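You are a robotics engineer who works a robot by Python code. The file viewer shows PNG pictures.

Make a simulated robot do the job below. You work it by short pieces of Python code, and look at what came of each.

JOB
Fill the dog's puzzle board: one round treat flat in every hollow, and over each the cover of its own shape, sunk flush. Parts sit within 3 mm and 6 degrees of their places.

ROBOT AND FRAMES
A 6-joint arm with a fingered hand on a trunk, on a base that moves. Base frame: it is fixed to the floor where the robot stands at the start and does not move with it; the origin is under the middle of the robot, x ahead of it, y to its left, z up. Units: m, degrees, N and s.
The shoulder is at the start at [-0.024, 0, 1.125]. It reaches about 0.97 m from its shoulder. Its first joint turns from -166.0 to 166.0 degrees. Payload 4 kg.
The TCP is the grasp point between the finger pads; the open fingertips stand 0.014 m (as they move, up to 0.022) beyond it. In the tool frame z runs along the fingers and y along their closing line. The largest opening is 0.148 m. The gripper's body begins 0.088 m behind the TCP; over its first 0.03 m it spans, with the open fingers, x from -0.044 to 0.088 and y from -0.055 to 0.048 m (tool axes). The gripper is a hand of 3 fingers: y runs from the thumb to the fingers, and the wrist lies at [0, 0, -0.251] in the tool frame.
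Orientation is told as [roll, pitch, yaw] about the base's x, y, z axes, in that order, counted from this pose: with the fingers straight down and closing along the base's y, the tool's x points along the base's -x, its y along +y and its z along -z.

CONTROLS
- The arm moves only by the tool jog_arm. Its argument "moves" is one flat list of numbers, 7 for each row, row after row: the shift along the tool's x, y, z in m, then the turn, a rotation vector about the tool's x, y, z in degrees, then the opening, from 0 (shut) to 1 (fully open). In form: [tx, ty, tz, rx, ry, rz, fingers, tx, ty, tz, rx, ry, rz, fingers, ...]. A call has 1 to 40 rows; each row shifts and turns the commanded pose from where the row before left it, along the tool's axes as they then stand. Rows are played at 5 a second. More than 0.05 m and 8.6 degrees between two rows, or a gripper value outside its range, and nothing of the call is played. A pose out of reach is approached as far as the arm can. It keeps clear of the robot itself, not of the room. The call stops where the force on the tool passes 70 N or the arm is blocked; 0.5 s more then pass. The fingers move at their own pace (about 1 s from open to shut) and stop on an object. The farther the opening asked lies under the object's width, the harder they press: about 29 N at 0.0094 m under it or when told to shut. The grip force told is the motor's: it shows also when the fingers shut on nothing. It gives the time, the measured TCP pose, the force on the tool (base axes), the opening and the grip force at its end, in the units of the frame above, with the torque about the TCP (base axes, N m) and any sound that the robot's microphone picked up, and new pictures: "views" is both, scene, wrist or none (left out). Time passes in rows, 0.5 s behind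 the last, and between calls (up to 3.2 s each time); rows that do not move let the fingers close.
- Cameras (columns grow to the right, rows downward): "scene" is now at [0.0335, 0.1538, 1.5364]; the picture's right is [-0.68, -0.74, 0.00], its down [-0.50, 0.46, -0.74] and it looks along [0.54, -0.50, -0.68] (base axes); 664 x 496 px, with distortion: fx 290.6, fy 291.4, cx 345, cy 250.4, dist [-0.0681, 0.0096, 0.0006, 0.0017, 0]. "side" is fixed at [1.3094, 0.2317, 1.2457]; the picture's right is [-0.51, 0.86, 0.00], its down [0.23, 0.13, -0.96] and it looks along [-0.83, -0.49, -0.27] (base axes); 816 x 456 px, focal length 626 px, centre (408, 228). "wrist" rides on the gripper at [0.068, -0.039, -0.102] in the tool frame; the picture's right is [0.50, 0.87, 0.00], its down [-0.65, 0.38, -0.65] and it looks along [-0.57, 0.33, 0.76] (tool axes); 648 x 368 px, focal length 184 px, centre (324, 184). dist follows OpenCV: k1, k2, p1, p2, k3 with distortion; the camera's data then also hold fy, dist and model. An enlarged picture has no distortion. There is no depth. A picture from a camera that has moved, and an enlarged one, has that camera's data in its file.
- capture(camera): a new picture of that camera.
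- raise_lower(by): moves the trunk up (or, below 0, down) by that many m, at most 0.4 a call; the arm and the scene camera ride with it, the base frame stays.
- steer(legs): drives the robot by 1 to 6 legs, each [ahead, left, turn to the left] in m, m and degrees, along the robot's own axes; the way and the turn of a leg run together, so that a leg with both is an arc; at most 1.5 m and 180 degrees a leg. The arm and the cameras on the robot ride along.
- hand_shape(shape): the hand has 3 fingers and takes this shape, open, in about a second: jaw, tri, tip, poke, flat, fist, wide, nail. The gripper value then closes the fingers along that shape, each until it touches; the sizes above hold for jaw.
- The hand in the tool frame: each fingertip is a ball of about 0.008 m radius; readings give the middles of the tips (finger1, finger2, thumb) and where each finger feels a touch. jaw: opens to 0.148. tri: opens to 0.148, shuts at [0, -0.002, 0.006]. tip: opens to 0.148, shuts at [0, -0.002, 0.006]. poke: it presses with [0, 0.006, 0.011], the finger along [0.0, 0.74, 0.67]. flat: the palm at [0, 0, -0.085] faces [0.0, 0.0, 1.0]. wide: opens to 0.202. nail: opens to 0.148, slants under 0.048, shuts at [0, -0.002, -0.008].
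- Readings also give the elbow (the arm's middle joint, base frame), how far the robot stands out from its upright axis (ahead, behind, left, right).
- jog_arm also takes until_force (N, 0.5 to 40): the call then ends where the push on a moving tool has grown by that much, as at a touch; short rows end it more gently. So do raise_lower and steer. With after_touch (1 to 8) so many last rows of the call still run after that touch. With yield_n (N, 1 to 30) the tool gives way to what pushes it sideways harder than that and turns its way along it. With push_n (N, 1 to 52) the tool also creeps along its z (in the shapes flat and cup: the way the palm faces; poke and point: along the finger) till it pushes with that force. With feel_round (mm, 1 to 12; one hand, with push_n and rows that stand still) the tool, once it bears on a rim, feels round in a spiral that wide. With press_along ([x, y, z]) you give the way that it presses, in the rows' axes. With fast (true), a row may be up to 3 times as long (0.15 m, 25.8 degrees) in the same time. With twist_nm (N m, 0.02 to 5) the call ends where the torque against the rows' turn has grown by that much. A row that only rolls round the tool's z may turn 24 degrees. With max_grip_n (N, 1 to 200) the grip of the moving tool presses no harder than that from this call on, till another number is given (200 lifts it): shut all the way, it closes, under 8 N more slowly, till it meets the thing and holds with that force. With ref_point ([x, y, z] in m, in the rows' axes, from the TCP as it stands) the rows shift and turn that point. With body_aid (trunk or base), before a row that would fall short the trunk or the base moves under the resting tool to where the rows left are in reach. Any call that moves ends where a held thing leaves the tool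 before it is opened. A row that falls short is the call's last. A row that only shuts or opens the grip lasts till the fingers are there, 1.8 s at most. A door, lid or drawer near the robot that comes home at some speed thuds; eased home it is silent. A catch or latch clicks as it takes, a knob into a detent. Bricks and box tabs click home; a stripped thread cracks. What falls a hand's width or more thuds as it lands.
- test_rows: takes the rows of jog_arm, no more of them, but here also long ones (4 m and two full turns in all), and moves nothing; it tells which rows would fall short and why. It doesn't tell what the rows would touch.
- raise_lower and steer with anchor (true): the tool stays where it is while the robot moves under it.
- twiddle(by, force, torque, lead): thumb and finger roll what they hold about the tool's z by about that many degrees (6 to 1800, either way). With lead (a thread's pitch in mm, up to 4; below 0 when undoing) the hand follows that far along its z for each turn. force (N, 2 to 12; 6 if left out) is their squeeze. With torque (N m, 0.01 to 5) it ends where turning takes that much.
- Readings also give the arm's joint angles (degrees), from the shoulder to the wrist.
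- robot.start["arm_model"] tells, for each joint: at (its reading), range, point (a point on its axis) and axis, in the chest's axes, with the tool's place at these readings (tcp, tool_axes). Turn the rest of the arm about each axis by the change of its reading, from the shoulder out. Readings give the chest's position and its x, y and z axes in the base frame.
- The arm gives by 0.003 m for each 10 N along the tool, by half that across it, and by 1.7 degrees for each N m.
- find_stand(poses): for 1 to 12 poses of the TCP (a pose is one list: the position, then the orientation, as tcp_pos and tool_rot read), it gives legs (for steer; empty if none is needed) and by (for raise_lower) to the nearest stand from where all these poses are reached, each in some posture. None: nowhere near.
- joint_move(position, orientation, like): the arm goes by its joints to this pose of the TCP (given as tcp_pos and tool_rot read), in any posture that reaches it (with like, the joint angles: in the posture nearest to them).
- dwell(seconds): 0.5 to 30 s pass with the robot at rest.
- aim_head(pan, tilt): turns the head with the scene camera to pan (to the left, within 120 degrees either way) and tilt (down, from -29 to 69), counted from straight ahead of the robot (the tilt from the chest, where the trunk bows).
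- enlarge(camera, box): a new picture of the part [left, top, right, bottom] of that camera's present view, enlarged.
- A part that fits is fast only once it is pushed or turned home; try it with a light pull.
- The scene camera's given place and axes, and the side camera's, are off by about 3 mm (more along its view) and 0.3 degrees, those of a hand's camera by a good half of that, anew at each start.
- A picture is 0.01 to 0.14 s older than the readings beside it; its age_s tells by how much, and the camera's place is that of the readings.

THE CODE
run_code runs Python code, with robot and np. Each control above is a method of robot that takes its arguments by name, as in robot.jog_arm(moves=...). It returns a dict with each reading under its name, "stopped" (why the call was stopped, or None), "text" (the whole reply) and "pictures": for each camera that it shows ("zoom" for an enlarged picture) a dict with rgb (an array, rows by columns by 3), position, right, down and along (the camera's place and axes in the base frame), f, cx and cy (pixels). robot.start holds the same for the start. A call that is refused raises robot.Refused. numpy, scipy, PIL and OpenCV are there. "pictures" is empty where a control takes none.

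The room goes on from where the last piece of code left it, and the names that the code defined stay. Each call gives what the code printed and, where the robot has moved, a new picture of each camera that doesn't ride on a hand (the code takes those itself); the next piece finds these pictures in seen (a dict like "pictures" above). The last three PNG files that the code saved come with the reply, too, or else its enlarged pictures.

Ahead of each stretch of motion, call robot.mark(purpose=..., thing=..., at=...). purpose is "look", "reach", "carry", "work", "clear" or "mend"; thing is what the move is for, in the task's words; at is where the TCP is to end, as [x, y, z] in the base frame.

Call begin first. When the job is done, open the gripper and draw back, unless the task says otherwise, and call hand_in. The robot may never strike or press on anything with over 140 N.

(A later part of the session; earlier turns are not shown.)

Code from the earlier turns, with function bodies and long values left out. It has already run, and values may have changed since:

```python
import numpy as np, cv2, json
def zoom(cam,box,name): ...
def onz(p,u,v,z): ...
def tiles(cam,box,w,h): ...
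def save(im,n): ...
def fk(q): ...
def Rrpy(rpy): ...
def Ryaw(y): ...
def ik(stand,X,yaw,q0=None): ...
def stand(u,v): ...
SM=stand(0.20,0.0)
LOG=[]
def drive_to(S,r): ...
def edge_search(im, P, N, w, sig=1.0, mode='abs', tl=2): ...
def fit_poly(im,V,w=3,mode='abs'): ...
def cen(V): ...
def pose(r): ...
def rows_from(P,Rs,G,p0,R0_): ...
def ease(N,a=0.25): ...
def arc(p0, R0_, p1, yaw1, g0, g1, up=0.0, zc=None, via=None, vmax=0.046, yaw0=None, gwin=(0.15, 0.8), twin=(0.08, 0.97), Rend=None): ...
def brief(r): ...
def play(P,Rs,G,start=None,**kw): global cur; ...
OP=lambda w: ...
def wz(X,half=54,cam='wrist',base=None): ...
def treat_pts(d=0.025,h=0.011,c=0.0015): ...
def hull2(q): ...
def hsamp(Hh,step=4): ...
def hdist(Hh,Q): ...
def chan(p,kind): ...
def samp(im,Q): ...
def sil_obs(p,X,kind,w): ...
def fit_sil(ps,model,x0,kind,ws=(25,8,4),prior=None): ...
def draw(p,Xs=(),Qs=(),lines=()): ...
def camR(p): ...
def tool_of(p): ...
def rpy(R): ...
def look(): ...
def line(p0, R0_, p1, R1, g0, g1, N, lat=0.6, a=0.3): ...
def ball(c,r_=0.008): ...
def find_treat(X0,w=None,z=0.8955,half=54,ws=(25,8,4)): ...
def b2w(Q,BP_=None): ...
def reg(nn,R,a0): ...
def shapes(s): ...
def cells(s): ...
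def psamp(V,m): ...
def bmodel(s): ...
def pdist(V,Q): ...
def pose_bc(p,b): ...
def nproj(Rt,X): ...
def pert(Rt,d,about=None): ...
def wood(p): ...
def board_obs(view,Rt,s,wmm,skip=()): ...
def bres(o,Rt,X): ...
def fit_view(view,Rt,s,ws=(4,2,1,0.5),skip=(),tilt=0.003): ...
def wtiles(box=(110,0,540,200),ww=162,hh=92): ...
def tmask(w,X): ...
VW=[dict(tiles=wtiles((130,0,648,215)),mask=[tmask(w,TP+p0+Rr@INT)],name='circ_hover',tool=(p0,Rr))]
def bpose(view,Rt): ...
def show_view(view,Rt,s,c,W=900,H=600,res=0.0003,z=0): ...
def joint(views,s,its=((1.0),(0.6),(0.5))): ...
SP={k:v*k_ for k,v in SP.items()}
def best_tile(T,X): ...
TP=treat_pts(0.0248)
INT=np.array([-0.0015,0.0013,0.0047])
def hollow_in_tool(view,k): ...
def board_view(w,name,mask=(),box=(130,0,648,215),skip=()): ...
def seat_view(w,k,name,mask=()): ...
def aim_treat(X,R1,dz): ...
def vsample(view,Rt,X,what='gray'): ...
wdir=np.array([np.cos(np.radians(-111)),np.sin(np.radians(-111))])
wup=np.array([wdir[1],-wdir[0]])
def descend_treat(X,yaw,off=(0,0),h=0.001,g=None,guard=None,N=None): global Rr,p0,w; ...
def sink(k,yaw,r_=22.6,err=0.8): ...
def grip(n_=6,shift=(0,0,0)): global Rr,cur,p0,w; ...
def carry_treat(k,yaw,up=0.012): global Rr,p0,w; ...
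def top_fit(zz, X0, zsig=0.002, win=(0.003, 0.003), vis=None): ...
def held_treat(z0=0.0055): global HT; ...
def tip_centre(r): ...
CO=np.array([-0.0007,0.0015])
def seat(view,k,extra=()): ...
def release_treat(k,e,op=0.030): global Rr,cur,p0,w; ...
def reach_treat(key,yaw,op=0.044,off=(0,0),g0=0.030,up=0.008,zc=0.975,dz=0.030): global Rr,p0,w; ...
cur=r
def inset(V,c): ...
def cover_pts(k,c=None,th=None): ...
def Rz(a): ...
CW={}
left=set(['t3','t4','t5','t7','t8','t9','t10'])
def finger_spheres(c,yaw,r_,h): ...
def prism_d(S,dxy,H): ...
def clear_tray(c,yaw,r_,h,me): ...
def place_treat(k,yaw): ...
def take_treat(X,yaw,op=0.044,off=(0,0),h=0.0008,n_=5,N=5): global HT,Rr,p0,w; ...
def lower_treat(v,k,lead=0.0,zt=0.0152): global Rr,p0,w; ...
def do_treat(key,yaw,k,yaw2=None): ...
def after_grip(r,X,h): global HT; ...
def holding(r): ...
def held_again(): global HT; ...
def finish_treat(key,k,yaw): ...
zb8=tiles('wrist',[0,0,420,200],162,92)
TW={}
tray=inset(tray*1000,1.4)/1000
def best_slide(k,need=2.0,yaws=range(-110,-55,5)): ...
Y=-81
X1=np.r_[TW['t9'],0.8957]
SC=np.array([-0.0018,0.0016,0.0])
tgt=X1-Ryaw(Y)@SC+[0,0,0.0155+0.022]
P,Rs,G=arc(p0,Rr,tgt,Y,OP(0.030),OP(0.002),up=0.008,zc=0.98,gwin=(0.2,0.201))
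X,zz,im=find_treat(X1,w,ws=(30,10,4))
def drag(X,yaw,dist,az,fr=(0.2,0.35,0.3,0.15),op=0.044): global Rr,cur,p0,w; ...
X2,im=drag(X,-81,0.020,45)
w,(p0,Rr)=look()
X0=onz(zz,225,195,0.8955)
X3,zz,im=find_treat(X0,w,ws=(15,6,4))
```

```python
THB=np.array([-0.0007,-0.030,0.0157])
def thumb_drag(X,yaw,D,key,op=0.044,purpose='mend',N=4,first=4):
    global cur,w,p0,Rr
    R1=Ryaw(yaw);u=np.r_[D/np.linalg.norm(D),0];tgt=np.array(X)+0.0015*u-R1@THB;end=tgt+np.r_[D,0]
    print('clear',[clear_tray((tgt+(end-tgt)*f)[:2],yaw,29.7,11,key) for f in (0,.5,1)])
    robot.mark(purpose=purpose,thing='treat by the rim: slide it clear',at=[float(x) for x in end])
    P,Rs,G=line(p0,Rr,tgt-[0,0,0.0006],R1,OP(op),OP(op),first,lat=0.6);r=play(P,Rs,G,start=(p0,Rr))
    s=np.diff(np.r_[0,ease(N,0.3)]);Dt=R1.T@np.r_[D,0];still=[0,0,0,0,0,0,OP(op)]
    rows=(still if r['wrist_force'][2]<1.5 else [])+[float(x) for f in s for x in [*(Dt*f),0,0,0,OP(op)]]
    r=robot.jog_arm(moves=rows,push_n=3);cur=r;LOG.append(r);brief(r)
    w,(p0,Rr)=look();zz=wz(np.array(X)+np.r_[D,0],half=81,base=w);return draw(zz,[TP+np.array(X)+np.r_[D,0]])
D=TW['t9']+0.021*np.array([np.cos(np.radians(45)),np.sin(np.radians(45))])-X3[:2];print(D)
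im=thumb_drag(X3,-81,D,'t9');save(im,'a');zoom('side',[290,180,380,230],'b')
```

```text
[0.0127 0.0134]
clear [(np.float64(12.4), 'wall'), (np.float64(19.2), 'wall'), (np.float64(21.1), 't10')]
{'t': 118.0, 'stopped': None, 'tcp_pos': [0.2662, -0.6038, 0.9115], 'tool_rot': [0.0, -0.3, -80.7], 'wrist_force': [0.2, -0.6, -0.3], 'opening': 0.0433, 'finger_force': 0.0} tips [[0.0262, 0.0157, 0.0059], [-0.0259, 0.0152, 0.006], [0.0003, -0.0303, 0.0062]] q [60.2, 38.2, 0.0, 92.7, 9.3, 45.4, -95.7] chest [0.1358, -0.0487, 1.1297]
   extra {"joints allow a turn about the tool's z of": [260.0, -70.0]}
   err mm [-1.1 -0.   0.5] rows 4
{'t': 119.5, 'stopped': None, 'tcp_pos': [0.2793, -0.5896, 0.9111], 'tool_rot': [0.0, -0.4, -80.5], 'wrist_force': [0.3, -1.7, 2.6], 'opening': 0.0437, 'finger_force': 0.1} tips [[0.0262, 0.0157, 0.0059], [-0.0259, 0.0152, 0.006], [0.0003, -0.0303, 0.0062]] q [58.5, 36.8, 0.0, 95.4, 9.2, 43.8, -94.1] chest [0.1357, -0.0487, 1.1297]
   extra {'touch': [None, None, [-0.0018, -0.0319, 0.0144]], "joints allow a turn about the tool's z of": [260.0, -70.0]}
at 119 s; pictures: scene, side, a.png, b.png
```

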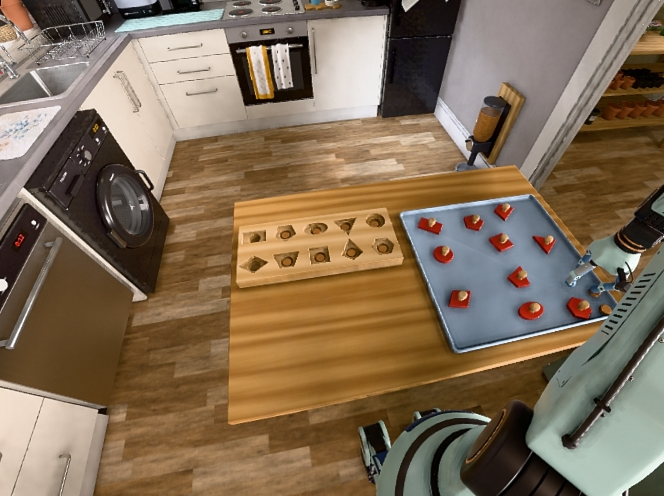

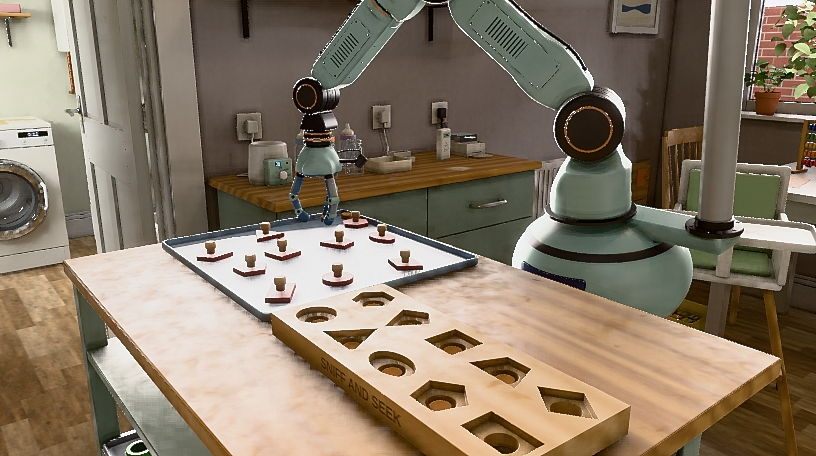

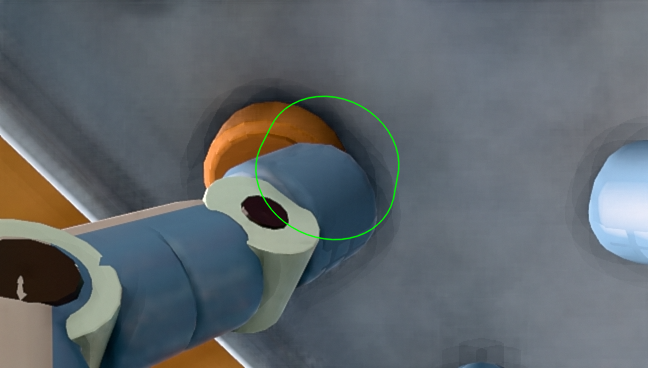

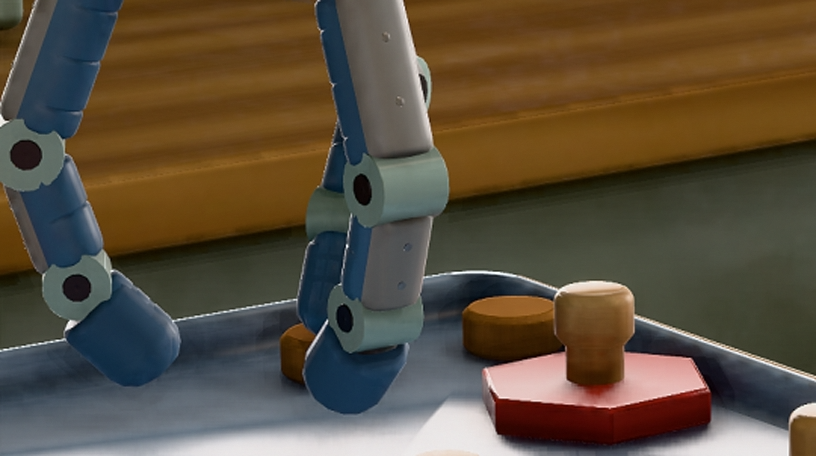

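```python
zz=wz(X3+np.r_[D,0],half=81,base=w);X0=onz(zz,272,185,0.8958)
zz=wz(X0,base=w);x,Qs,s=fit_sil(zz,lambda x:TP+[x[0],x[1],p0[2]-0.0152],X0[:2],'treat',ws=(20,6,3));X4=np.r_[x,p0[2]-0.0152];save(draw(zz,[TP+X4],Qs),'a')
print(X4,'moved',np.round((X4-X3)*1000,1),'to wall',-pdist(tray*1000,X4[None,:2]*1000),'in tool',Rr.T@(X4-p0))
for r_,op in ((29.7,44),(27.7,40)):
  for yaw in (-84,-81,-78):
    print(op,yaw,[(d,*clear_tray(X4[:2]-d*1e-3*wdir,yaw,r_,0,'t9')) for d in (0,2,4,6)])
print('model clearance in earlier cases: t2',clear_tray(np.array([0.4804,-0.7007])+Ryaw(-81)[:2,:2]@CO,-81,24.4,0,'x'),'t1',clear_tray(np.array([0.5305,-0.7085])+Ryaw(-94)[:2,:2]@CO,-94,28.2,1.3,'x'))
```

```text
[ 0.2427 -0.6037  0.8958] moved [ 6.   6.5 -0.1] to wall [32.117] in tool [-0.0073 -0.0385  0.0154]
44 -84 [(0, np.float64(-2.7), 'wall'), (2, np.float64(-1.2), 'wall'), (4, np.float64(0.4), 'wall'), (6, np.float64(1.3), 't10')]
44 -81 [(0, np.float64(-1.2), 'wall'), (2, np.float64(0.3), 'wall'), (4, np.float64(1.9), 'wall'), (6, np.float64(3.0), 'hexa')]
44 -78 [(0, np.float64(-2.7), 'wall'), (2, np.float64(-1.2), 'wall'), (4, np.float64(0.3), 'wall'), (6, np.float64(1.4), 'hexa')]
40 -84 [(0, np.float64(-1.8), 'wall'), (2, np.float64(-0.3), 'wall'), (4, np.float64(1.2), 'wall'), (6, np.float64(1.6), 't10')]
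40 -81 [(0, np.float64(-0.5), 'wall'), (2, np.float64(1.1), 'wall'), (4, np.float64(2.7), 'wall'), (6, np.float64(3.5), 't10')]
40 -78 [(0, np.float64(-1.9), 'wall'), (2, np.float64(-0.4), 'wall'), (4, np.float64(1.2), 'wall'), (6, np.float64(2.1), 'hexa')]
model clearance in earlier cases: t2 (np.float64(-3.2), 'wall') t1 (np.float64(-1.5), 'wall')
at 119 s; pictures: a.png
```

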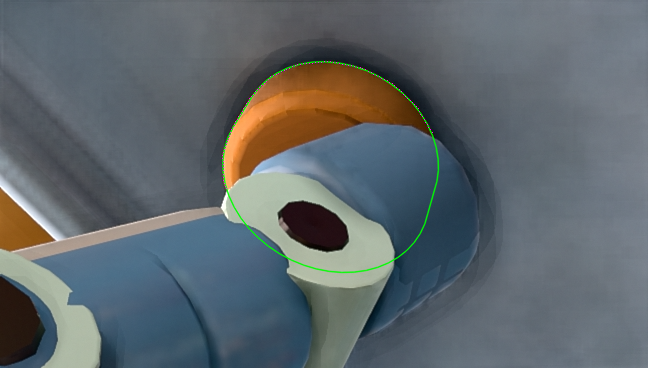

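```python
off=-0.003*wdir;tgt=aim_treat(X4,Ryaw(-81),0.020)+np.r_[off,0]
robot.mark(purpose='reach',thing='treat',at=[tgt[0],tgt[1],0.9])
P,Rs,G=arc(p0,Rr,tgt,-81,OP(0.044),OP(0.044),up=0.005,zc=0.924,vmax=0.016);print(np.round(P,4))
r=play(P,Rs,G,start=(p0,Rr));w,(p0,Rr)=look()
X,zz,im=find_treat(X4,w,ws=(30,10,4));print(np.round((X-X4)*1e3,1),clear_tray(X[:2]+off,-81,29.7,0,'t9'));save(im,'b')
if np.linalg.norm((X-X4)[:2])<0.003:
    ok,im=take_treat(X,-81,off=off,h=-0.0005,N=4);save(im,'a')
```

```text
[[ 0.2773 -0.5908  0.919 ]
 [ 0.2641 -0.5941  0.9223]
 [ 0.2504 -0.5976  0.9226]
 [ 0.2422 -0.5997  0.9205]]
{'t': 120.6, 'stopped': None, 'tcp_pos': [0.2411, -0.5996, 0.9187], 'tool_rot': [0.1, -0.3, -80.7], 'wrist_force': [-0.1, -0.4, 0.4], 'opening': 0.0437, 'finger_force': 0.1} tips [[0.0262, 0.0157, 0.0059], [-0.0259, 0.0152, 0.006], [0.0003, -0.0303, 0.0062]] q [62.8, 36.9, 0.0, 94.4, 9.7, 45.3, -98.6] chest [0.1357, -0.0488, 1.1297]
   extra {"joints allow a turn about the tool's z of": [270.0, -70.0]}
   err mm [-1.1  0.1 -1.8] rows 4
treat [ 0.2425 -0.6035] sd 0.34 n 194 free z [ 0.2423 -0.6032  0.896 ] 0.35
[-0.3  0.5  0.2] (np.float64(1.4), 'wall')
{'t': 122.9, 'stopped': None, 'tcp_pos': [0.2433, -0.5978, 0.9019], 'tool_rot': [0.2, 0.2, -81.1], 'wrist_force': [1.8, 1.4, 4.4], 'opening': 0.0211, 'finger_force': 4.7} tips [[0.0119, 0.0067, 0.007], [-0.0198, 0.0109, 0.0058], [-0.0004, -0.0219, 0.0058]] q [62.5, 38.7, 0.0, 94.6, 10.0, 43.8, -98.3] chest [0.1366, -0.0494, 1.1299]
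   extra {'touch': [[0.0096, 0.0062, 0.0143], [-0.0143, 0.0068, 0.0068], [-0.002, -0.0144, 0.0058]], "joints allow a turn about the tool's z of": [270.0, -70.0]}
   err mm [1.9 1.4 2.1] rows 5
treat [ 0.2416 -0.6023] sd 0.55 n 155 free z [ 0.2418 -0.6025  0.8957] 0.57
ok True seen [-5.1 -1.3  4.4] tips [-6.2 -1.3] HT [-5.6 -1.   4.5] touch z 9.0
at 123 s; pictures: scene, side, b.png, a.png
```

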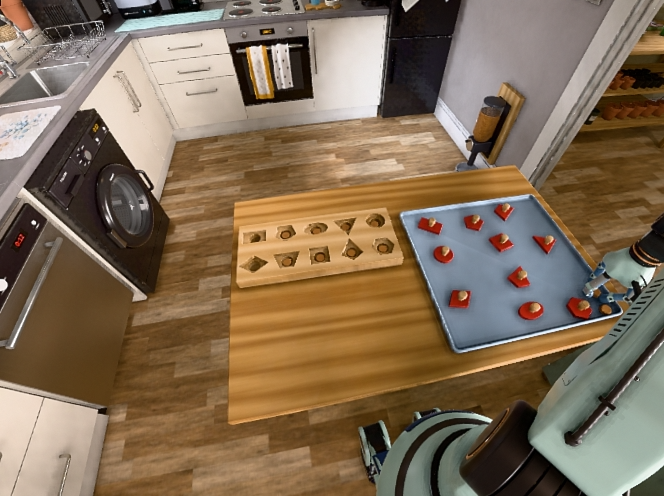

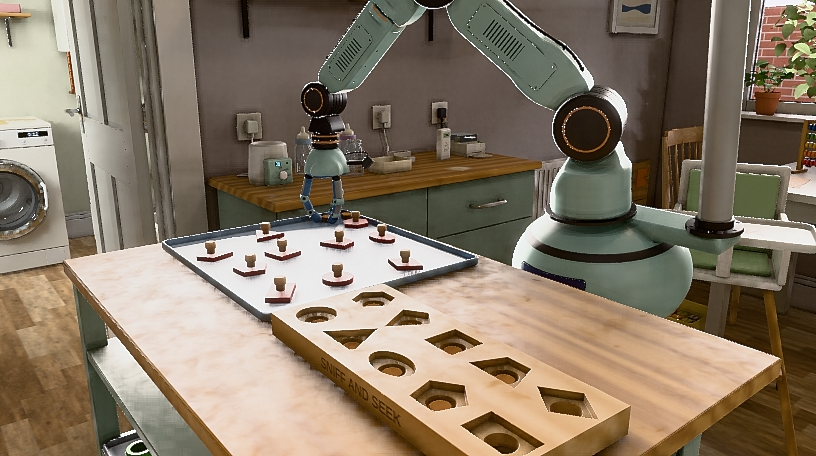

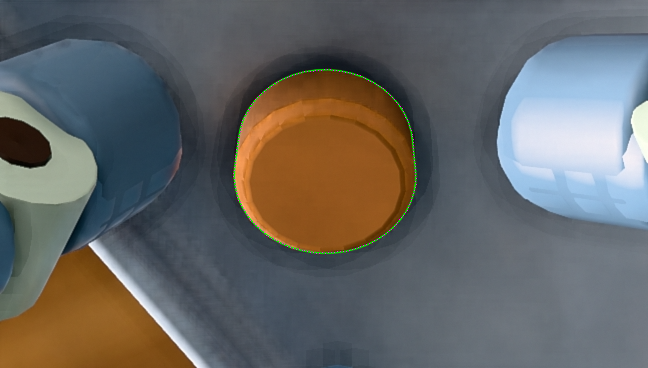

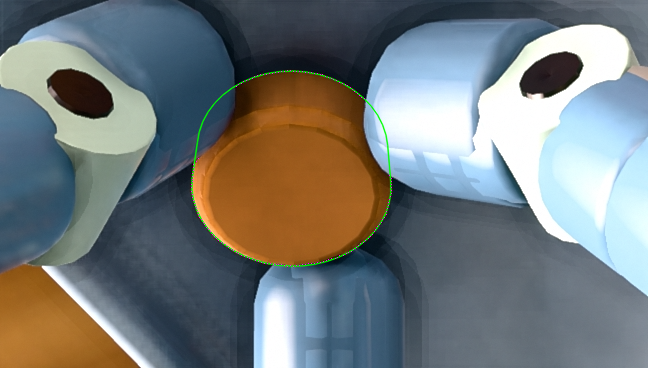

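```python
robot.mark(purpose='mend',thing='treat: centre the grip',at=[float(x) for x in p0+Rr@np.array([-0.0038,-0.0031,0])])
g=OP(0.034)
r=robot.jog_arm(moves=[0,0,-0.0004,0,0,0,g, -0.002,-0.0016,0,0,0,0,g, -0.0018,-0.0015,0.0003,0,0,0,g, 0,0,0,0,0,0,0],max_grip_n=5);cur=r;LOG.append(r);brief(r)
w,(p0,Rr)=look();ok,im=after_grip(r,X,0);save(im,'c')
if ok and np.linalg.norm(tip_centre(r))<0.003: done,e=finish_treat('t9','rhom',-65)
```

```text
{'t': 125.5, 'stopped': None, 'tcp_pos': [0.2404, -0.6023, 0.9008], 'tool_rot': [0.1, 0.2, -81.1], 'wrist_force': [-0.4, 0.3, 2.3], 'opening': 0.0199, 'finger_force': 2.7} tips [[0.0168, 0.0101, 0.0059], [-0.0167, 0.0098, 0.006], [-0.0005, -0.0184, 0.0059]] q [62.8, 39.2, 0.0, 93.6, 9.8, 44.3, -98.5] chest [0.1365, -0.0498, 1.1299]
   extra {'touch': [[0.0114, 0.0073, 0.0064], [-0.0131, 0.0073, 0.0098], [0.0, -0.0142, 0.009]], "joints allow a turn about the tool's z of": [270.0, -70.0]}
treat [ 0.2413 -0.6017] sd 0.48 n 161 free z [ 0.2418 -0.6023  0.8949] 0.52
ok True seen [0.1 2.2 4.3] tips [-0.6  2.2] HT [-0.2  2.3  4.5] touch z 8.4
{'t': 130.7, 'stopped': None, 'tcp_pos': [0.7556, 0.0905, 0.9481], 'tool_rot': [0.1, 0.0, -65.0], 'wrist_force': [0.0, 0.3, 0.3], 'opening': 0.0216, 'finger_force': 5.4} tips [[0.0161, 0.0099, 0.0057], [-0.0159, 0.0089, 0.006], [-0.0003, -0.0168, 0.0062]] q [-35.0, 40.4, 0.0, 76.4, -5.2, 57.0, -7.3] chest [0.1366, -0.0499, 1.1299]
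   extra {'touch': [[0.0109, 0.0071, 0.0053], [-0.0107, 0.0072, 0.0063], [0.0008, -0.0108, 0.0058]], "joints allow a turn about the tool's z of": [180.0, -160.0]}
   err mm [-1.1  1.1  1.5] rows 24
rhom_hover n 229 med 0.33 (array([ 0.7379, -0.0833,  0.9128]), array([  -0.1633,    0.3362, -112.2033]))
hollow - treat bottom [-1.9  1.9 16.9]
held: seen [-0.6  2.8] tips [-0.3  2.7] HT [-0.5  2.7  4.5] n 121
{'t': 131.8, 'stopped': None, 'tcp_pos': [0.7568, 0.0886, 0.9305], 'tool_rot': [0.2, 0.0, -65.0], 'wrist_force': [-0.4, 0.3, -0.5], 'opening': 0.0215, 'finger_force': 5.4} tips [[0.0174, 0.0086, 0.0048], [-0.0143, 0.0087, 0.0059], [-0.0003, -0.0168, 0.0062]] q [-34.6, 41.9, 0.0, 76.6, -5.2, 55.2, -7.6] chest [0.1366, -0.0498, 1.1299]
   extra {'touch': [[0.0118, 0.0053, 0.0051], [-0.0097, 0.0069, 0.0046], [0.0014, -0.0102, 0.0062]], "joints allow a turn about the tool's z of": [180.0, -160.0]}
   err mm [0.1 0.5 1.4] rows 4
rhom_low n 161 med 0.42 (array([ 0.7388, -0.0818,  0.9147]), array([  -0.268 ,    0.2146, -112.1568]))
left over mm [ 1.   0.3 -0.1]
{'t': 133.0, 'stopped': None, 'tcp_pos': [0.7568, 0.0886, 0.9308], 'tool_rot': [0.2, 0.0, -65.0], 'wrist_force': [-0.2, -0.7, 0.1], 'opening': 0.0301, 'finger_force': 0.1} tips [[0.0194, 0.0122, 0.0057], [-0.0191, 0.0109, 0.0062], [0.0, -0.0229, 0.0055]] q [-34.6, 41.9, 0.0, 76.6, -5.2, 55.2, -7.6] chest [0.1366, -0.0499, 1.1299]
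   extra {'mean force': [0.05, 0.21, -0.13], "joints allow a turn about the tool's z of": [180.0, -160.0]}
rhom_rel n 171 med 0.39 (array([ 0.7387, -0.0818,  0.9147]), array([  -0.2279,    0.2354, -112.1556]))
seat rhom [0.1 0.7] | 0.7 score 8.9
in tool: along finger2 0.7 lateral 0.1
at 133 s; pictures: scene, side, c.png, a.png, b.png
```

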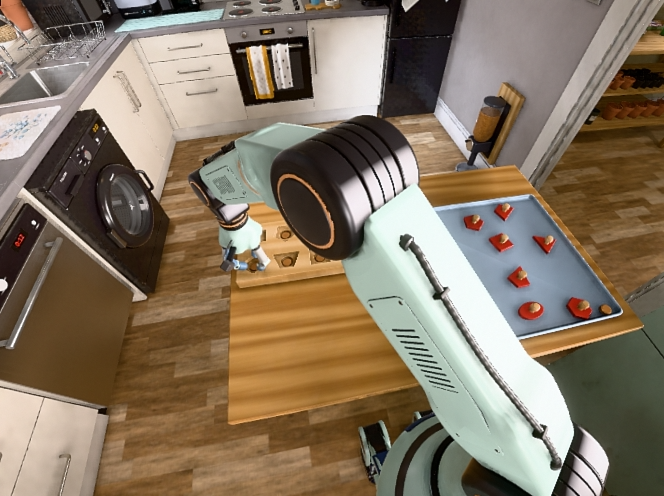

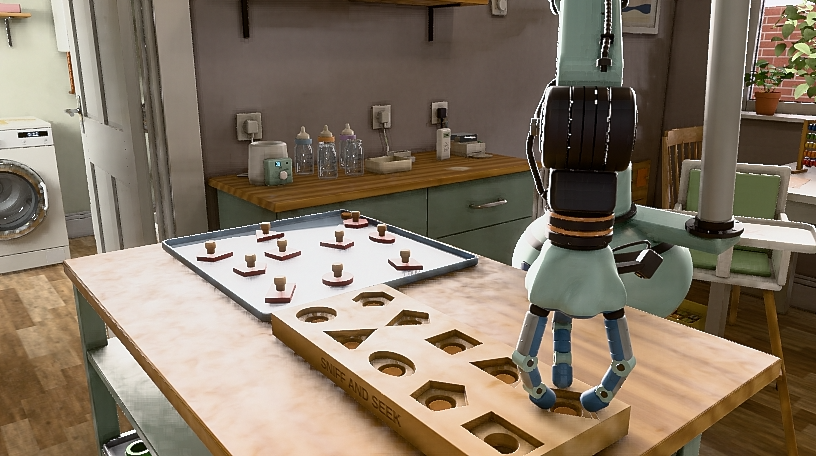

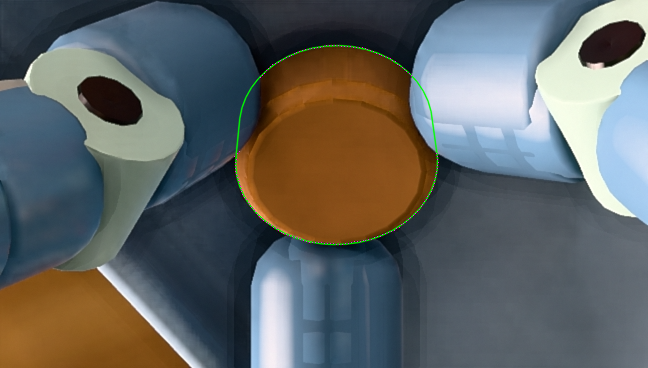

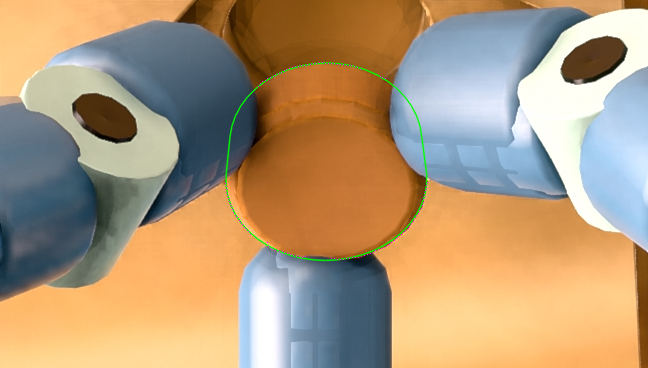

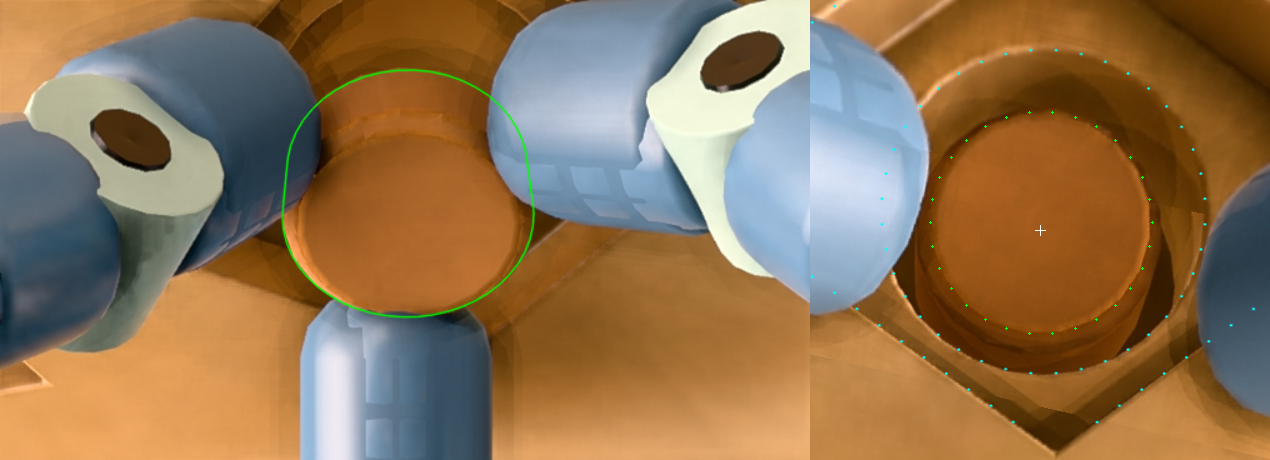

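```python
print(left,CW['hexa'])
# refine the hexagon cover from the wrist tiles
def fit_cover(ps,k,x0,z,ws=(25,8,4),free_z=False):
    M=lambda x:cover_pts(k)@Rz(x[2]*1e3).T+[x[0],x[1],x[3] if free_z else z]
    x,Qs,s=fit_sil(ps,M,[x0[0],x0[1],x0[2]*1e-3]+([z] if free_z else []),'red',ws=ws);return np.r_[x[:2],x[2]*1e3,x[3:]],Qs,s,M(x)
xh,Qs,s,M=fit_cover(zb8,'hexa',CW['hexa'],0.8935);print(xh,np.std(s.fun),len(s.fun));CW['hexa']=xh
c10=TW['t10'];res=[]
for h in (4,5,6,7):
    best=None
    for r_ in (23.5,25,26.5):
        for yaw in range(-66,-38,3):
            for dx in np.arange(-4,4.1,1):
                for dy in np.arange(0,8.1,1):
                    c=c10+(dx*wdir-dy*wup)*1e-3
                    tp=np.array([c*1000+r_*np.array([np.cos(np.radians(a+yaw)),np.sin(np.radians(a+yaw))]) for a in (30,150,270)])
                    ct=np.linalg.norm(tp-c10*1000,axis=1).min()-19.5
                    if ct<3: continue
                    cl=clear_tray(c,yaw,r_,h,'t10');sc=min(cl[0]+1.5,ct-2)-0.15*dy
                    if best is None or sc>best[0]: best=(round(sc,1),h,r_,yaw,dx,dy,cl,round(ct,1))
    print(best)
```

```text
{'t10'} [ 0.2399 -0.5276 42.3718]
[ 0.2394 -0.5267 42.194 ] 0.9475554866587738 473
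(np.float64(-0.7), 4, 26.5, -51, np.float64(-1.0), np.float64(8.0), (np.float64(-1.0), 'wall'), np.float64(3.1))
(np.float64(-0.1), 5, 26.5, -51, np.float64(-1.0), np.float64(8.0), (np.float64(-0.3), 'wall'), np.float64(3.1))
(np.float64(0.3), 6, 26.5, -51, np.float64(0.0), np.float64(8.0), (np.float64(0.0), 'wall'), np.float64(4.0))
(np.float64(0.8), 7, 26.5, -51, np.float64(0.0), np.float64(8.0), (np.float64(0.8), 'wall'), np.float64(4.0))
at 133 s; pictures: none, as the robot has not moved
```

```python
for yaw in (-85,-90,-95):
    print(yaw,[(d,a,float(clear_tray(c10+d*1e-3*np.array([np.cos(np.radians(a)),np.sin(np.radians(a))]),yaw,29.7,0,'t10')[0])) for d in (44,48,52) for a in (-15,-10,-5)])
Y=-51;X1=np.r_[c10+[-0.001,-0.001],0.8957]
tgt=X1-Ryaw(Y)@np.array([-0.001,0.002,0])+[0,0,0.0155+0.022]
print(ik((SM[0],SM[1],-19.9),tgt,Y))
robot.mark(purpose='reach',thing='treat by the rim',at=[tgt[0],tgt[1],0.910])
P,Rs,G=arc(p0,Rr,tgt,Y,OP(0.030),OP(0.0135),up=0.008,zc=0.98,gwin=(0.2,0.201))
r=play(P,Rs,G,start=(p0,Rr));w,(p0,Rr)=look()
X,zz,im=find_treat(X1,w,ws=(30,10,4));print('treat in tool',np.round((Rr.T@(X-p0))*1000,1),'tips',tip_centre(cur)+CO);save(im,'a');save(wz(X,half=108,base=w)['rgb'],'b')
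```

```text
-85 [(44, -15, 0.4), (44, -10, -1.5), (44, -5, -3.6), (48, -15, 3.3), (48, -10, 1.2), (48, -5, -1.1), (52, -15, 6.1), (52, -10, 3.9), (52, -5, 1.4)]
-90 [(44, -15, 3.3), (44, -10, 1.3), (44, -5, -0.9), (48, -15, 3.7), (48, -10, 4.2), (48, -5, 1.7), (52, -15, 4.0), (52, -10, 7.0), (52, -5, 4.4)]
-95 [(44, -15, 1.2), (44, -10, 3.8), (44, -5, 2.1), (48, -15, 1.5), (48, -10, 4.4), (48, -5, 4.8), (52, -15, 1.8), (52, -10, 5.0), (52, -5, 7.6)]
(array([  67.6194,   33.2708,   99.3049,    9.9633,   44.9514, -133.4262]), np.float64(9.475930625905362e-11))
{'t': 138.1, 'stopped': None, 'tcp_pos': [0.1989, -0.5825, 0.934], 'tool_rot': [0.1, -0.1, -51.0], 'wrist_force': [0.3, -0.6, -1.0], 'opening': 0.013, 'finger_force': 0.0} tips [[0.0135, 0.0078, 0.0059], [-0.0116, 0.007, 0.006], [-0.0001, -0.0136, 0.0052]] q [67.4, 33.5, 0.0, 99.0, 10.1, 45.1, -133.1] chest [0.1364, -0.0504, 1.1302]
   extra {"joints allow a turn about the tool's z of": [300.0, -40.0]}
   err mm [ 1.8 -1.6  0.8] rows 24
treat [ 0.2004 -0.5789] sd 1.49 n 114 free z [ 0.1993 -0.5787  0.8974] 0.69
treat in tool [ 2.3  1.6 36.7] tips [0.0005 0.0021]
at 138 s; pictures: scene, side, a.png, b.png
```

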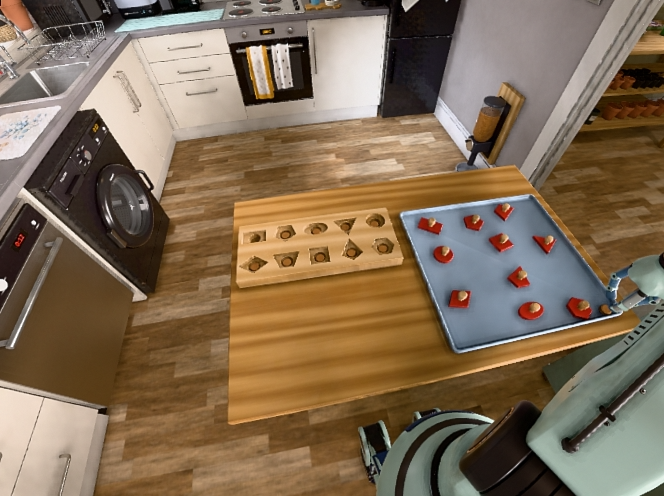

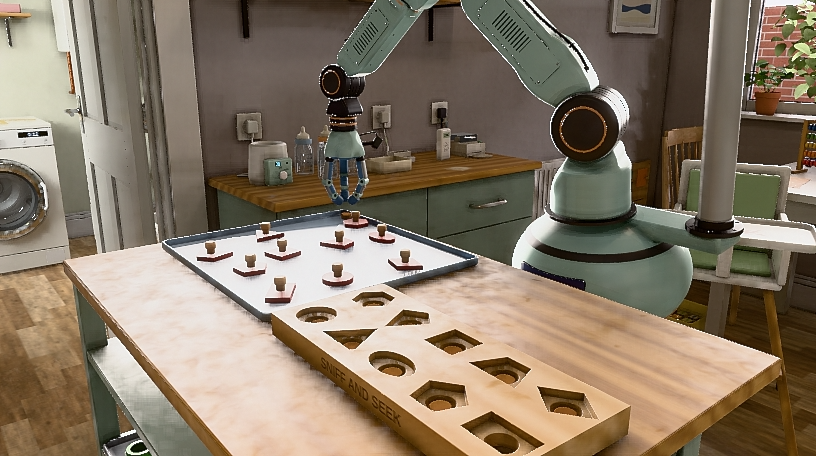

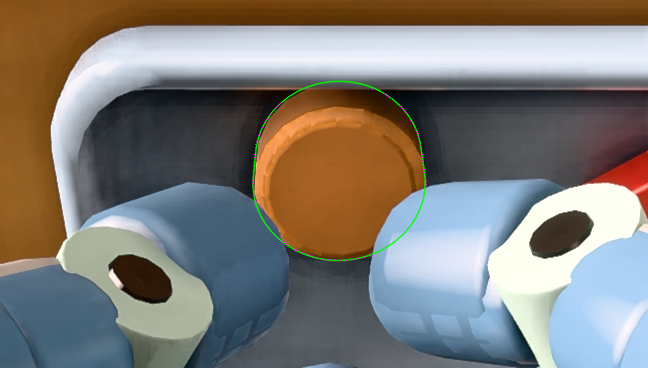

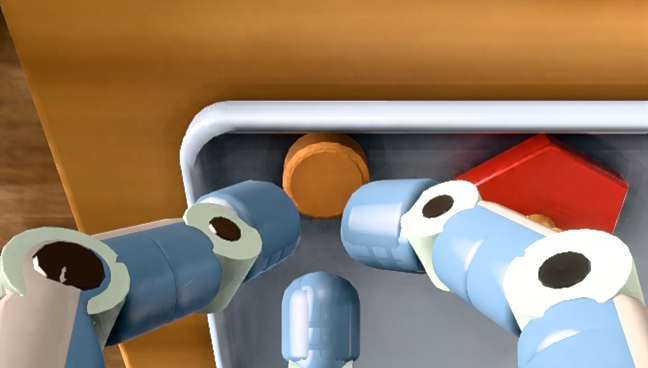

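```python
Xt=np.array([0.0019,0.0018,0.0374]);Xw=p0+Rr@Xt;R1=Ryaw(-51);g=OP(0.0135)
tgt=Xw-R1@np.array([0.0003,0.0019,0.0138])
D=0.049*np.array([np.cos(np.radians(-10)),np.sin(np.radians(-10)),0])
robot.mark(purpose='work',thing='treat by the rim: slide it clear',at=[float(x) for x in tgt+D])
P,Rs,G=line(p0,Rr,tgt,R1,g,g,5,lat=0.5);r=play(P,Rs,G,start=(p0,Rr))
w,(p0,Rr)=look();save(draw(wz(Xw,half=81,base=w),[TP+Xw]),'b')
s=ease(7,0.3);ys=-51+(-92+51)*np.arange(1,8)/7
P=p0+s[:,None]*D;Rs=[Ryaw(y)@Ryaw(-51).T@Rr for y in ys];G=np.full(7,g)
rows=rows_from(P,Rs,G,p0,Rr)
if r['wrist_force'][2]<1.5: rows=[0,0,0,0,0,0,g]*2+rows
r=robot.jog_arm(moves=rows,push_n=3);cur=r;LOG.append(r);brief(r)
w,(p0,Rr)=look();save(draw(wz(Xw+D,half=81,base=w),[TP+Xw+D]),'a')
```

```text
{'t': 139.4, 'stopped': None, 'tcp_pos': [0.1983, -0.582, 0.9112], 'tool_rot': [0.0, -0.1, -50.5], 'wrist_force': [-0.7, 0.6, 0.4], 'opening': 0.013, 'finger_force': 0.1} tips [[0.0135, 0.0078, 0.0059], [-0.0116, 0.007, 0.006], [-0.0001, -0.0136, 0.0052]] q [67.2, 35.6, 0.0, 99.7, 10.5, 42.1, -134.2] chest [0.1364, -0.0504, 1.1302]
   extra {"joints allow a turn about the tool's z of": [300.0, -30.0]}
   err mm [-0.2 -1.7  0.7] rows 5
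{'t': 141.7, 'stopped': None, 'tcp_pos': [0.245, -0.5891, 0.9072], 'tool_rot': [0.0, -0.4, -91.6], 'wrist_force': [-0.8, 0.3, 2.4], 'opening': 0.0138, 'finger_force': 0.0} tips [[0.0126, 0.0071, 0.0064], [-0.0127, 0.0084, 0.0054], [-0.0001, -0.0149, 0.0064]] q [62.0, 36.7, 0.0, 97.0, 9.8, 42.7, -87.3] chest [0.1362, -0.0501, 1.1302]
   extra {'touch': [[0.009, 0.0049, 0.0121], [-0.0088, 0.0063, 0.0121], [-0.0004, -0.0119, 0.0118]], "joints allow a turn about the tool's z of": [260.0, -80.0]}
at 142 s; pictures: scene, side, b.png, a.png
```

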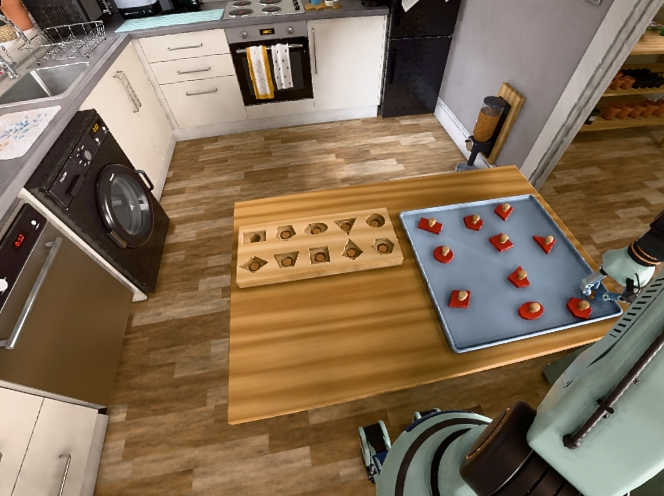

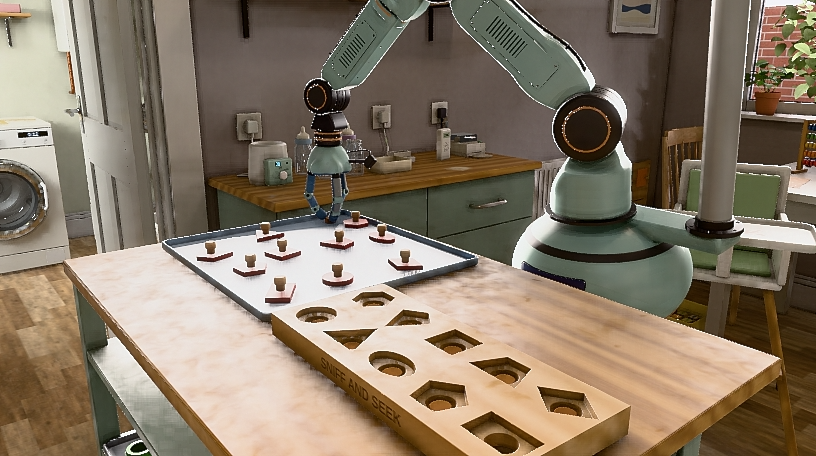

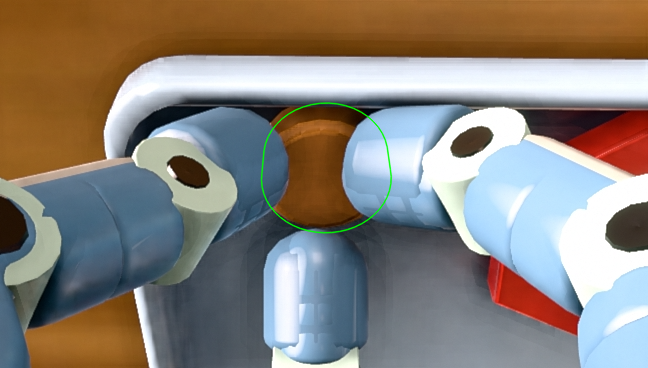

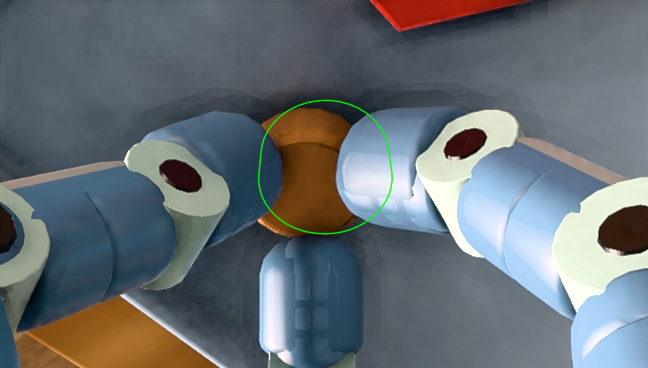

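```python
robot.mark(purpose='reach',thing='treat',at=[p0[0],p0[1],0.9])
r=robot.jog_arm(moves=[0,0,-0.0012,0,0,0,OP(0.0135),0,0,0,0,0,0,OP(0.044)]);cur=r;LOG.append(r);brief(r)
w,(p0,Rr)=look();X,zz,im=find_treat(p0+Rr@np.array([-0.001,0.0018,0.012]),w,ws=(30,10,4));print(np.round(Rr.T@(X-p0)*1e3,1),clear_tray(X[:2],-92,29.7,0,'t10'));save(im,'c')
if clear_tray(X[:2],-92,29.7,0,'t10')[0]>0:
    ok,im=take_treat(X,-92,h=-0.0005,N=2);save(im,'a')
    if ok and np.linalg.norm(tip_centre(cur))<0.003: done,e=finish_treat('t10','rect',-70)
```

```text
{'t': 142.6, 'stopped': None, 'tcp_pos': [0.245, -0.5891, 0.9072], 'tool_rot': [0.0, -0.4, -91.5], 'wrist_force': [-0.1, 0.4, -0.6], 'opening': 0.0436, 'finger_force': 0.0} tips [[0.0263, 0.0148, 0.0056], [-0.0258, 0.0144, 0.0072], [-0.0002, -0.0313, 0.0059]] q [62.0, 36.7, 0.0, 97.0, 9.9, 42.7, -87.5] chest [0.1364, -0.0503, 1.1302]
   extra {"joints allow a turn about the tool's z of": [260.0, -80.0]}
treat [ 0.246  -0.5911] sd 0.42 n 207 free z [ 0.246  -0.5911  0.8956] 0.42
[-0.4  0.2 11.4] (np.float64(3.1), 'wall')
{'t': 145.0, 'stopped': None, 'tcp_pos': [0.2445, -0.5886, 0.9009], 'tool_rot': [-0.1, 0.3, -92.0], 'wrist_force': [-0.6, 0.3, -0.2], 'opening': 0.0223, 'finger_force': 3.8} tips [[0.0157, 0.0085, 0.0062], [-0.0167, 0.0102, 0.0053], [-0.0002, -0.0172, 0.0062]] q [62.0, 37.7, 0.0, 96.6, 9.8, 42.8, -86.9] chest [0.1364, -0.0502, 1.1302]
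   extra {'touch': [[0.0104, 0.0069, 0.0059], [-0.0119, 0.0067, 0.0053], [-0.0009, -0.0104, 0.0061]], "joints allow a turn about the tool's z of": [260.0, -80.0]}
   err mm [0.3 0.9 1.5] rows 3
treat [ 0.248  -0.5898] sd 0.71 n 147 free z [ 0.2481 -0.59    0.8953] 0.69
ok True seen [-1.3  2.8  4. ] tips [-1.6  2.5] HT [-1.5  2.9  4.5] touch z 5.8
{'t': 150.5, 'stopped': None, 'tcp_pos': [0.8364, 0.0563, 0.9487], 'tool_rot': [-0.2, -0.1, -70.1], 'wrist_force': [0.0, -0.2, 0.2], 'opening': 0.0224, 'finger_force': 4.9} tips [[0.0162, 0.0089, 0.0053], [-0.017, 0.0091, 0.0055], [-0.0002, -0.0173, 0.0045]] q [-30.5, 53.9, 0.0, 48.8, -4.2, 70.9, -8.1] chest [0.1364, -0.0503, 1.1302]
   extra {'touch': [[0.0094, 0.0056, 0.0052], [-0.0121, 0.006, 0.005], [-0.0011, -0.0118, 0.0052]], "joints allow a turn about the tool's z of": [180.0, -160.0]}
   err mm [-2.7 -0.3  2.1] rows 25
rect_hover n 322 med 0.42 (array([ 0.7373, -0.0819,  0.9141]), array([  -0.0601,    0.2692, -112.2365]))
hollow - treat bottom [-1.3  2.8 17.8]
held: seen [-2.   3.1] tips [-1.1  2.6] HT [-1.6  2.8  4.5] n 120
{'t': 151.8, 'stopped': None, 'tcp_pos': [0.8402, 0.0572, 0.9296], 'tool_rot': [-0.1, -0.1, -70.1], 'wrist_force': [0.5, 0.2, 0.2], 'opening': 0.0224, 'finger_force': 4.8} tips [[0.0162, 0.0089, 0.0053], [-0.017, 0.0091, 0.0055], [-0.0002, -0.0173, 0.0045]] q [-30.3, 55.7, 0.0, 48.3, -4.2, 69.6, -8.2] chest [0.1363, -0.0502, 1.1302]
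   extra {'touch': [[0.0099, 0.0059, 0.0053], [-0.012, 0.0077, 0.0048], [-0.0018, -0.0104, 0.005]], "joints allow a turn about the tool's z of": [180.0, -160.0]}
   err mm [ 1.1  0.5 -0.4] rows 4
rect_low n 248 med 0.47 (array([ 0.7379, -0.0829,  0.9146]), array([  -0.0858,    0.3059, -112.2538]))
left over mm [-0.6 -0.7 -0.6]
{'t': 152.9, 'stopped': None, 'tcp_pos': [0.8403, 0.0571, 0.9299], 'tool_rot': [-0.1, -0.1, -70.1], 'wrist_force': [-1.1, 0.0, -0.4], 'opening': 0.0305, 'finger_force': 0.1} tips [[0.0189, 0.0109, 0.0063], [-0.0206, 0.0114, 0.0053], [0.0002, -0.022, 0.0053]] q [-30.3, 55.7, 0.0, 48.3, -4.2, 69.6, -8.2] chest [0.1364, -0.0503, 1.1302]
   extra {'mean force': [0.0, -0.06, 0.06], "joints allow a turn about the tool's z of": [180.0, -160.0]}
rect_rel n 255 med 0.56 (array([ 0.7381, -0.0828,  0.9147]), array([  -0.0638,    0.289 , -112.2506]))
seat rect [ 2.1 -0.1] | 2.1 score 9.3
in tool: along finger2 0.6 lateral -2.0
at 153 s; pictures: scene, side, c.png, a.png, b.png
```

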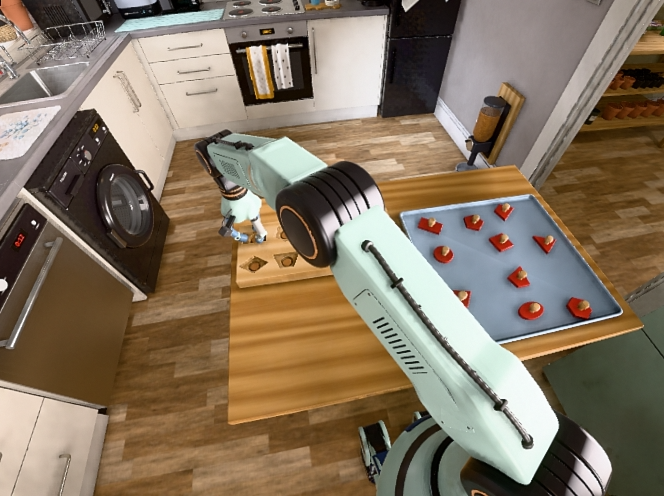

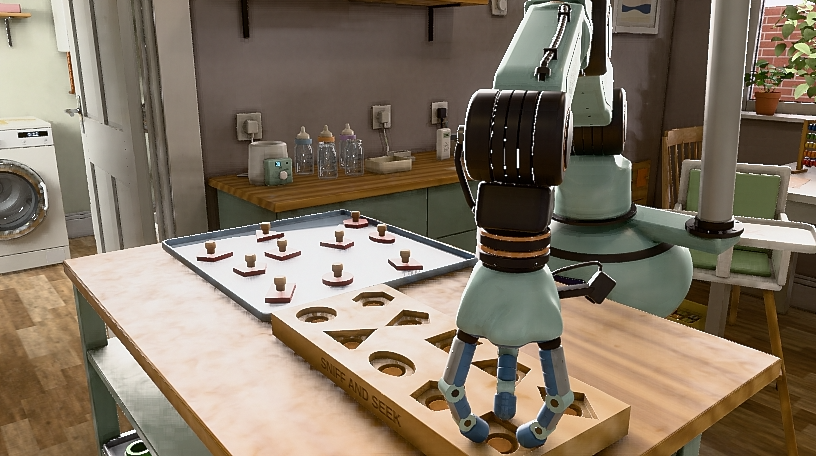

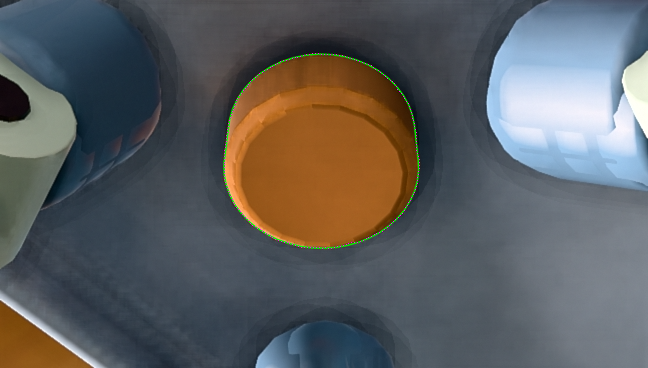

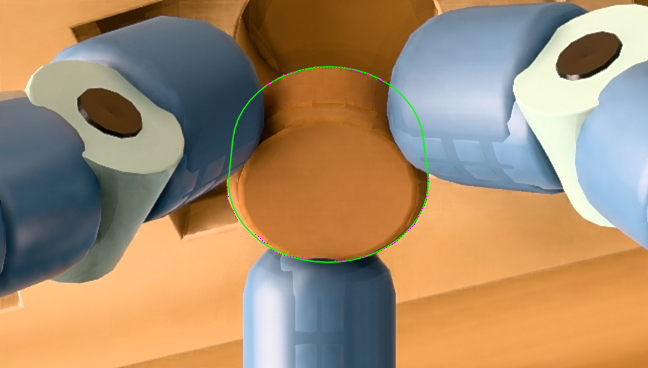

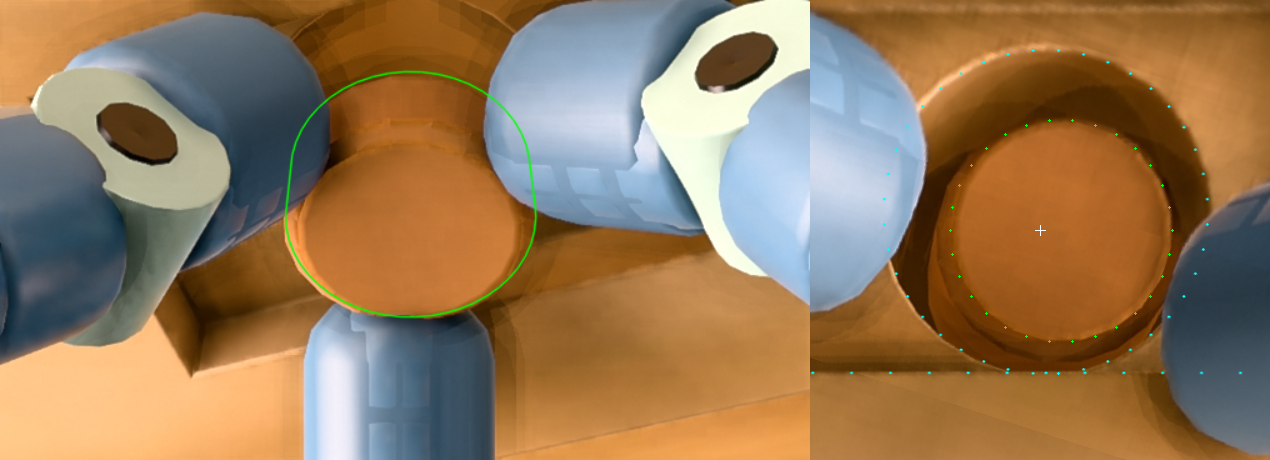

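```python
sv2=dict(tiles=tiles('scene',[300,190,420,275],110,82),name='sc5');p=sv2['tiles'][0]
sv2['Rt'],sv2['o'],d,r_=fit_view(sv2,pose_bc(p,[0.7328,-0.0873,0.9105,-112.15]),SP,ws=(5,3,1,.6),tilt=0.005);print(len(r_),np.median(abs(r_)),bpose(sv2,sv2['Rt']))
ims=[]
for v in [sv2]+[x for x in VW if x['name'] in ('circ_rel','hexa_hover','tria_hover','tria_rel','kite_hover')]:
    print(v['name'],end=' ');im,o=seat(v,'circ');ims.append(im)
save(np.vstack([np.hstack(ims[:3]),np.hstack(ims[3:6])]),'a')
```

```text
28 0.191200051111869 (array([ 0.7345, -0.0865,  0.9158]), array([   0.2571,    0.0306, -112.1788]))
sc5 seat circ [-0.6 -1.1] | 1.3 score 1.7
circ_rel seat circ [-2.4 -2.4] | 3.4 score 9.5
hexa_hover seat circ [-2.1 -2. ] | 2.9 score 9.7
kite_hover seat circ [2.5 2.9] | 3.8 score 1.3
tria_hover seat circ [-2.3 -2.4] | 3.3 score 8.8
tria_rel seat circ [-2.4 -2.3] | 3.3 score 4.9
at 153 s; pictures: a.png
```

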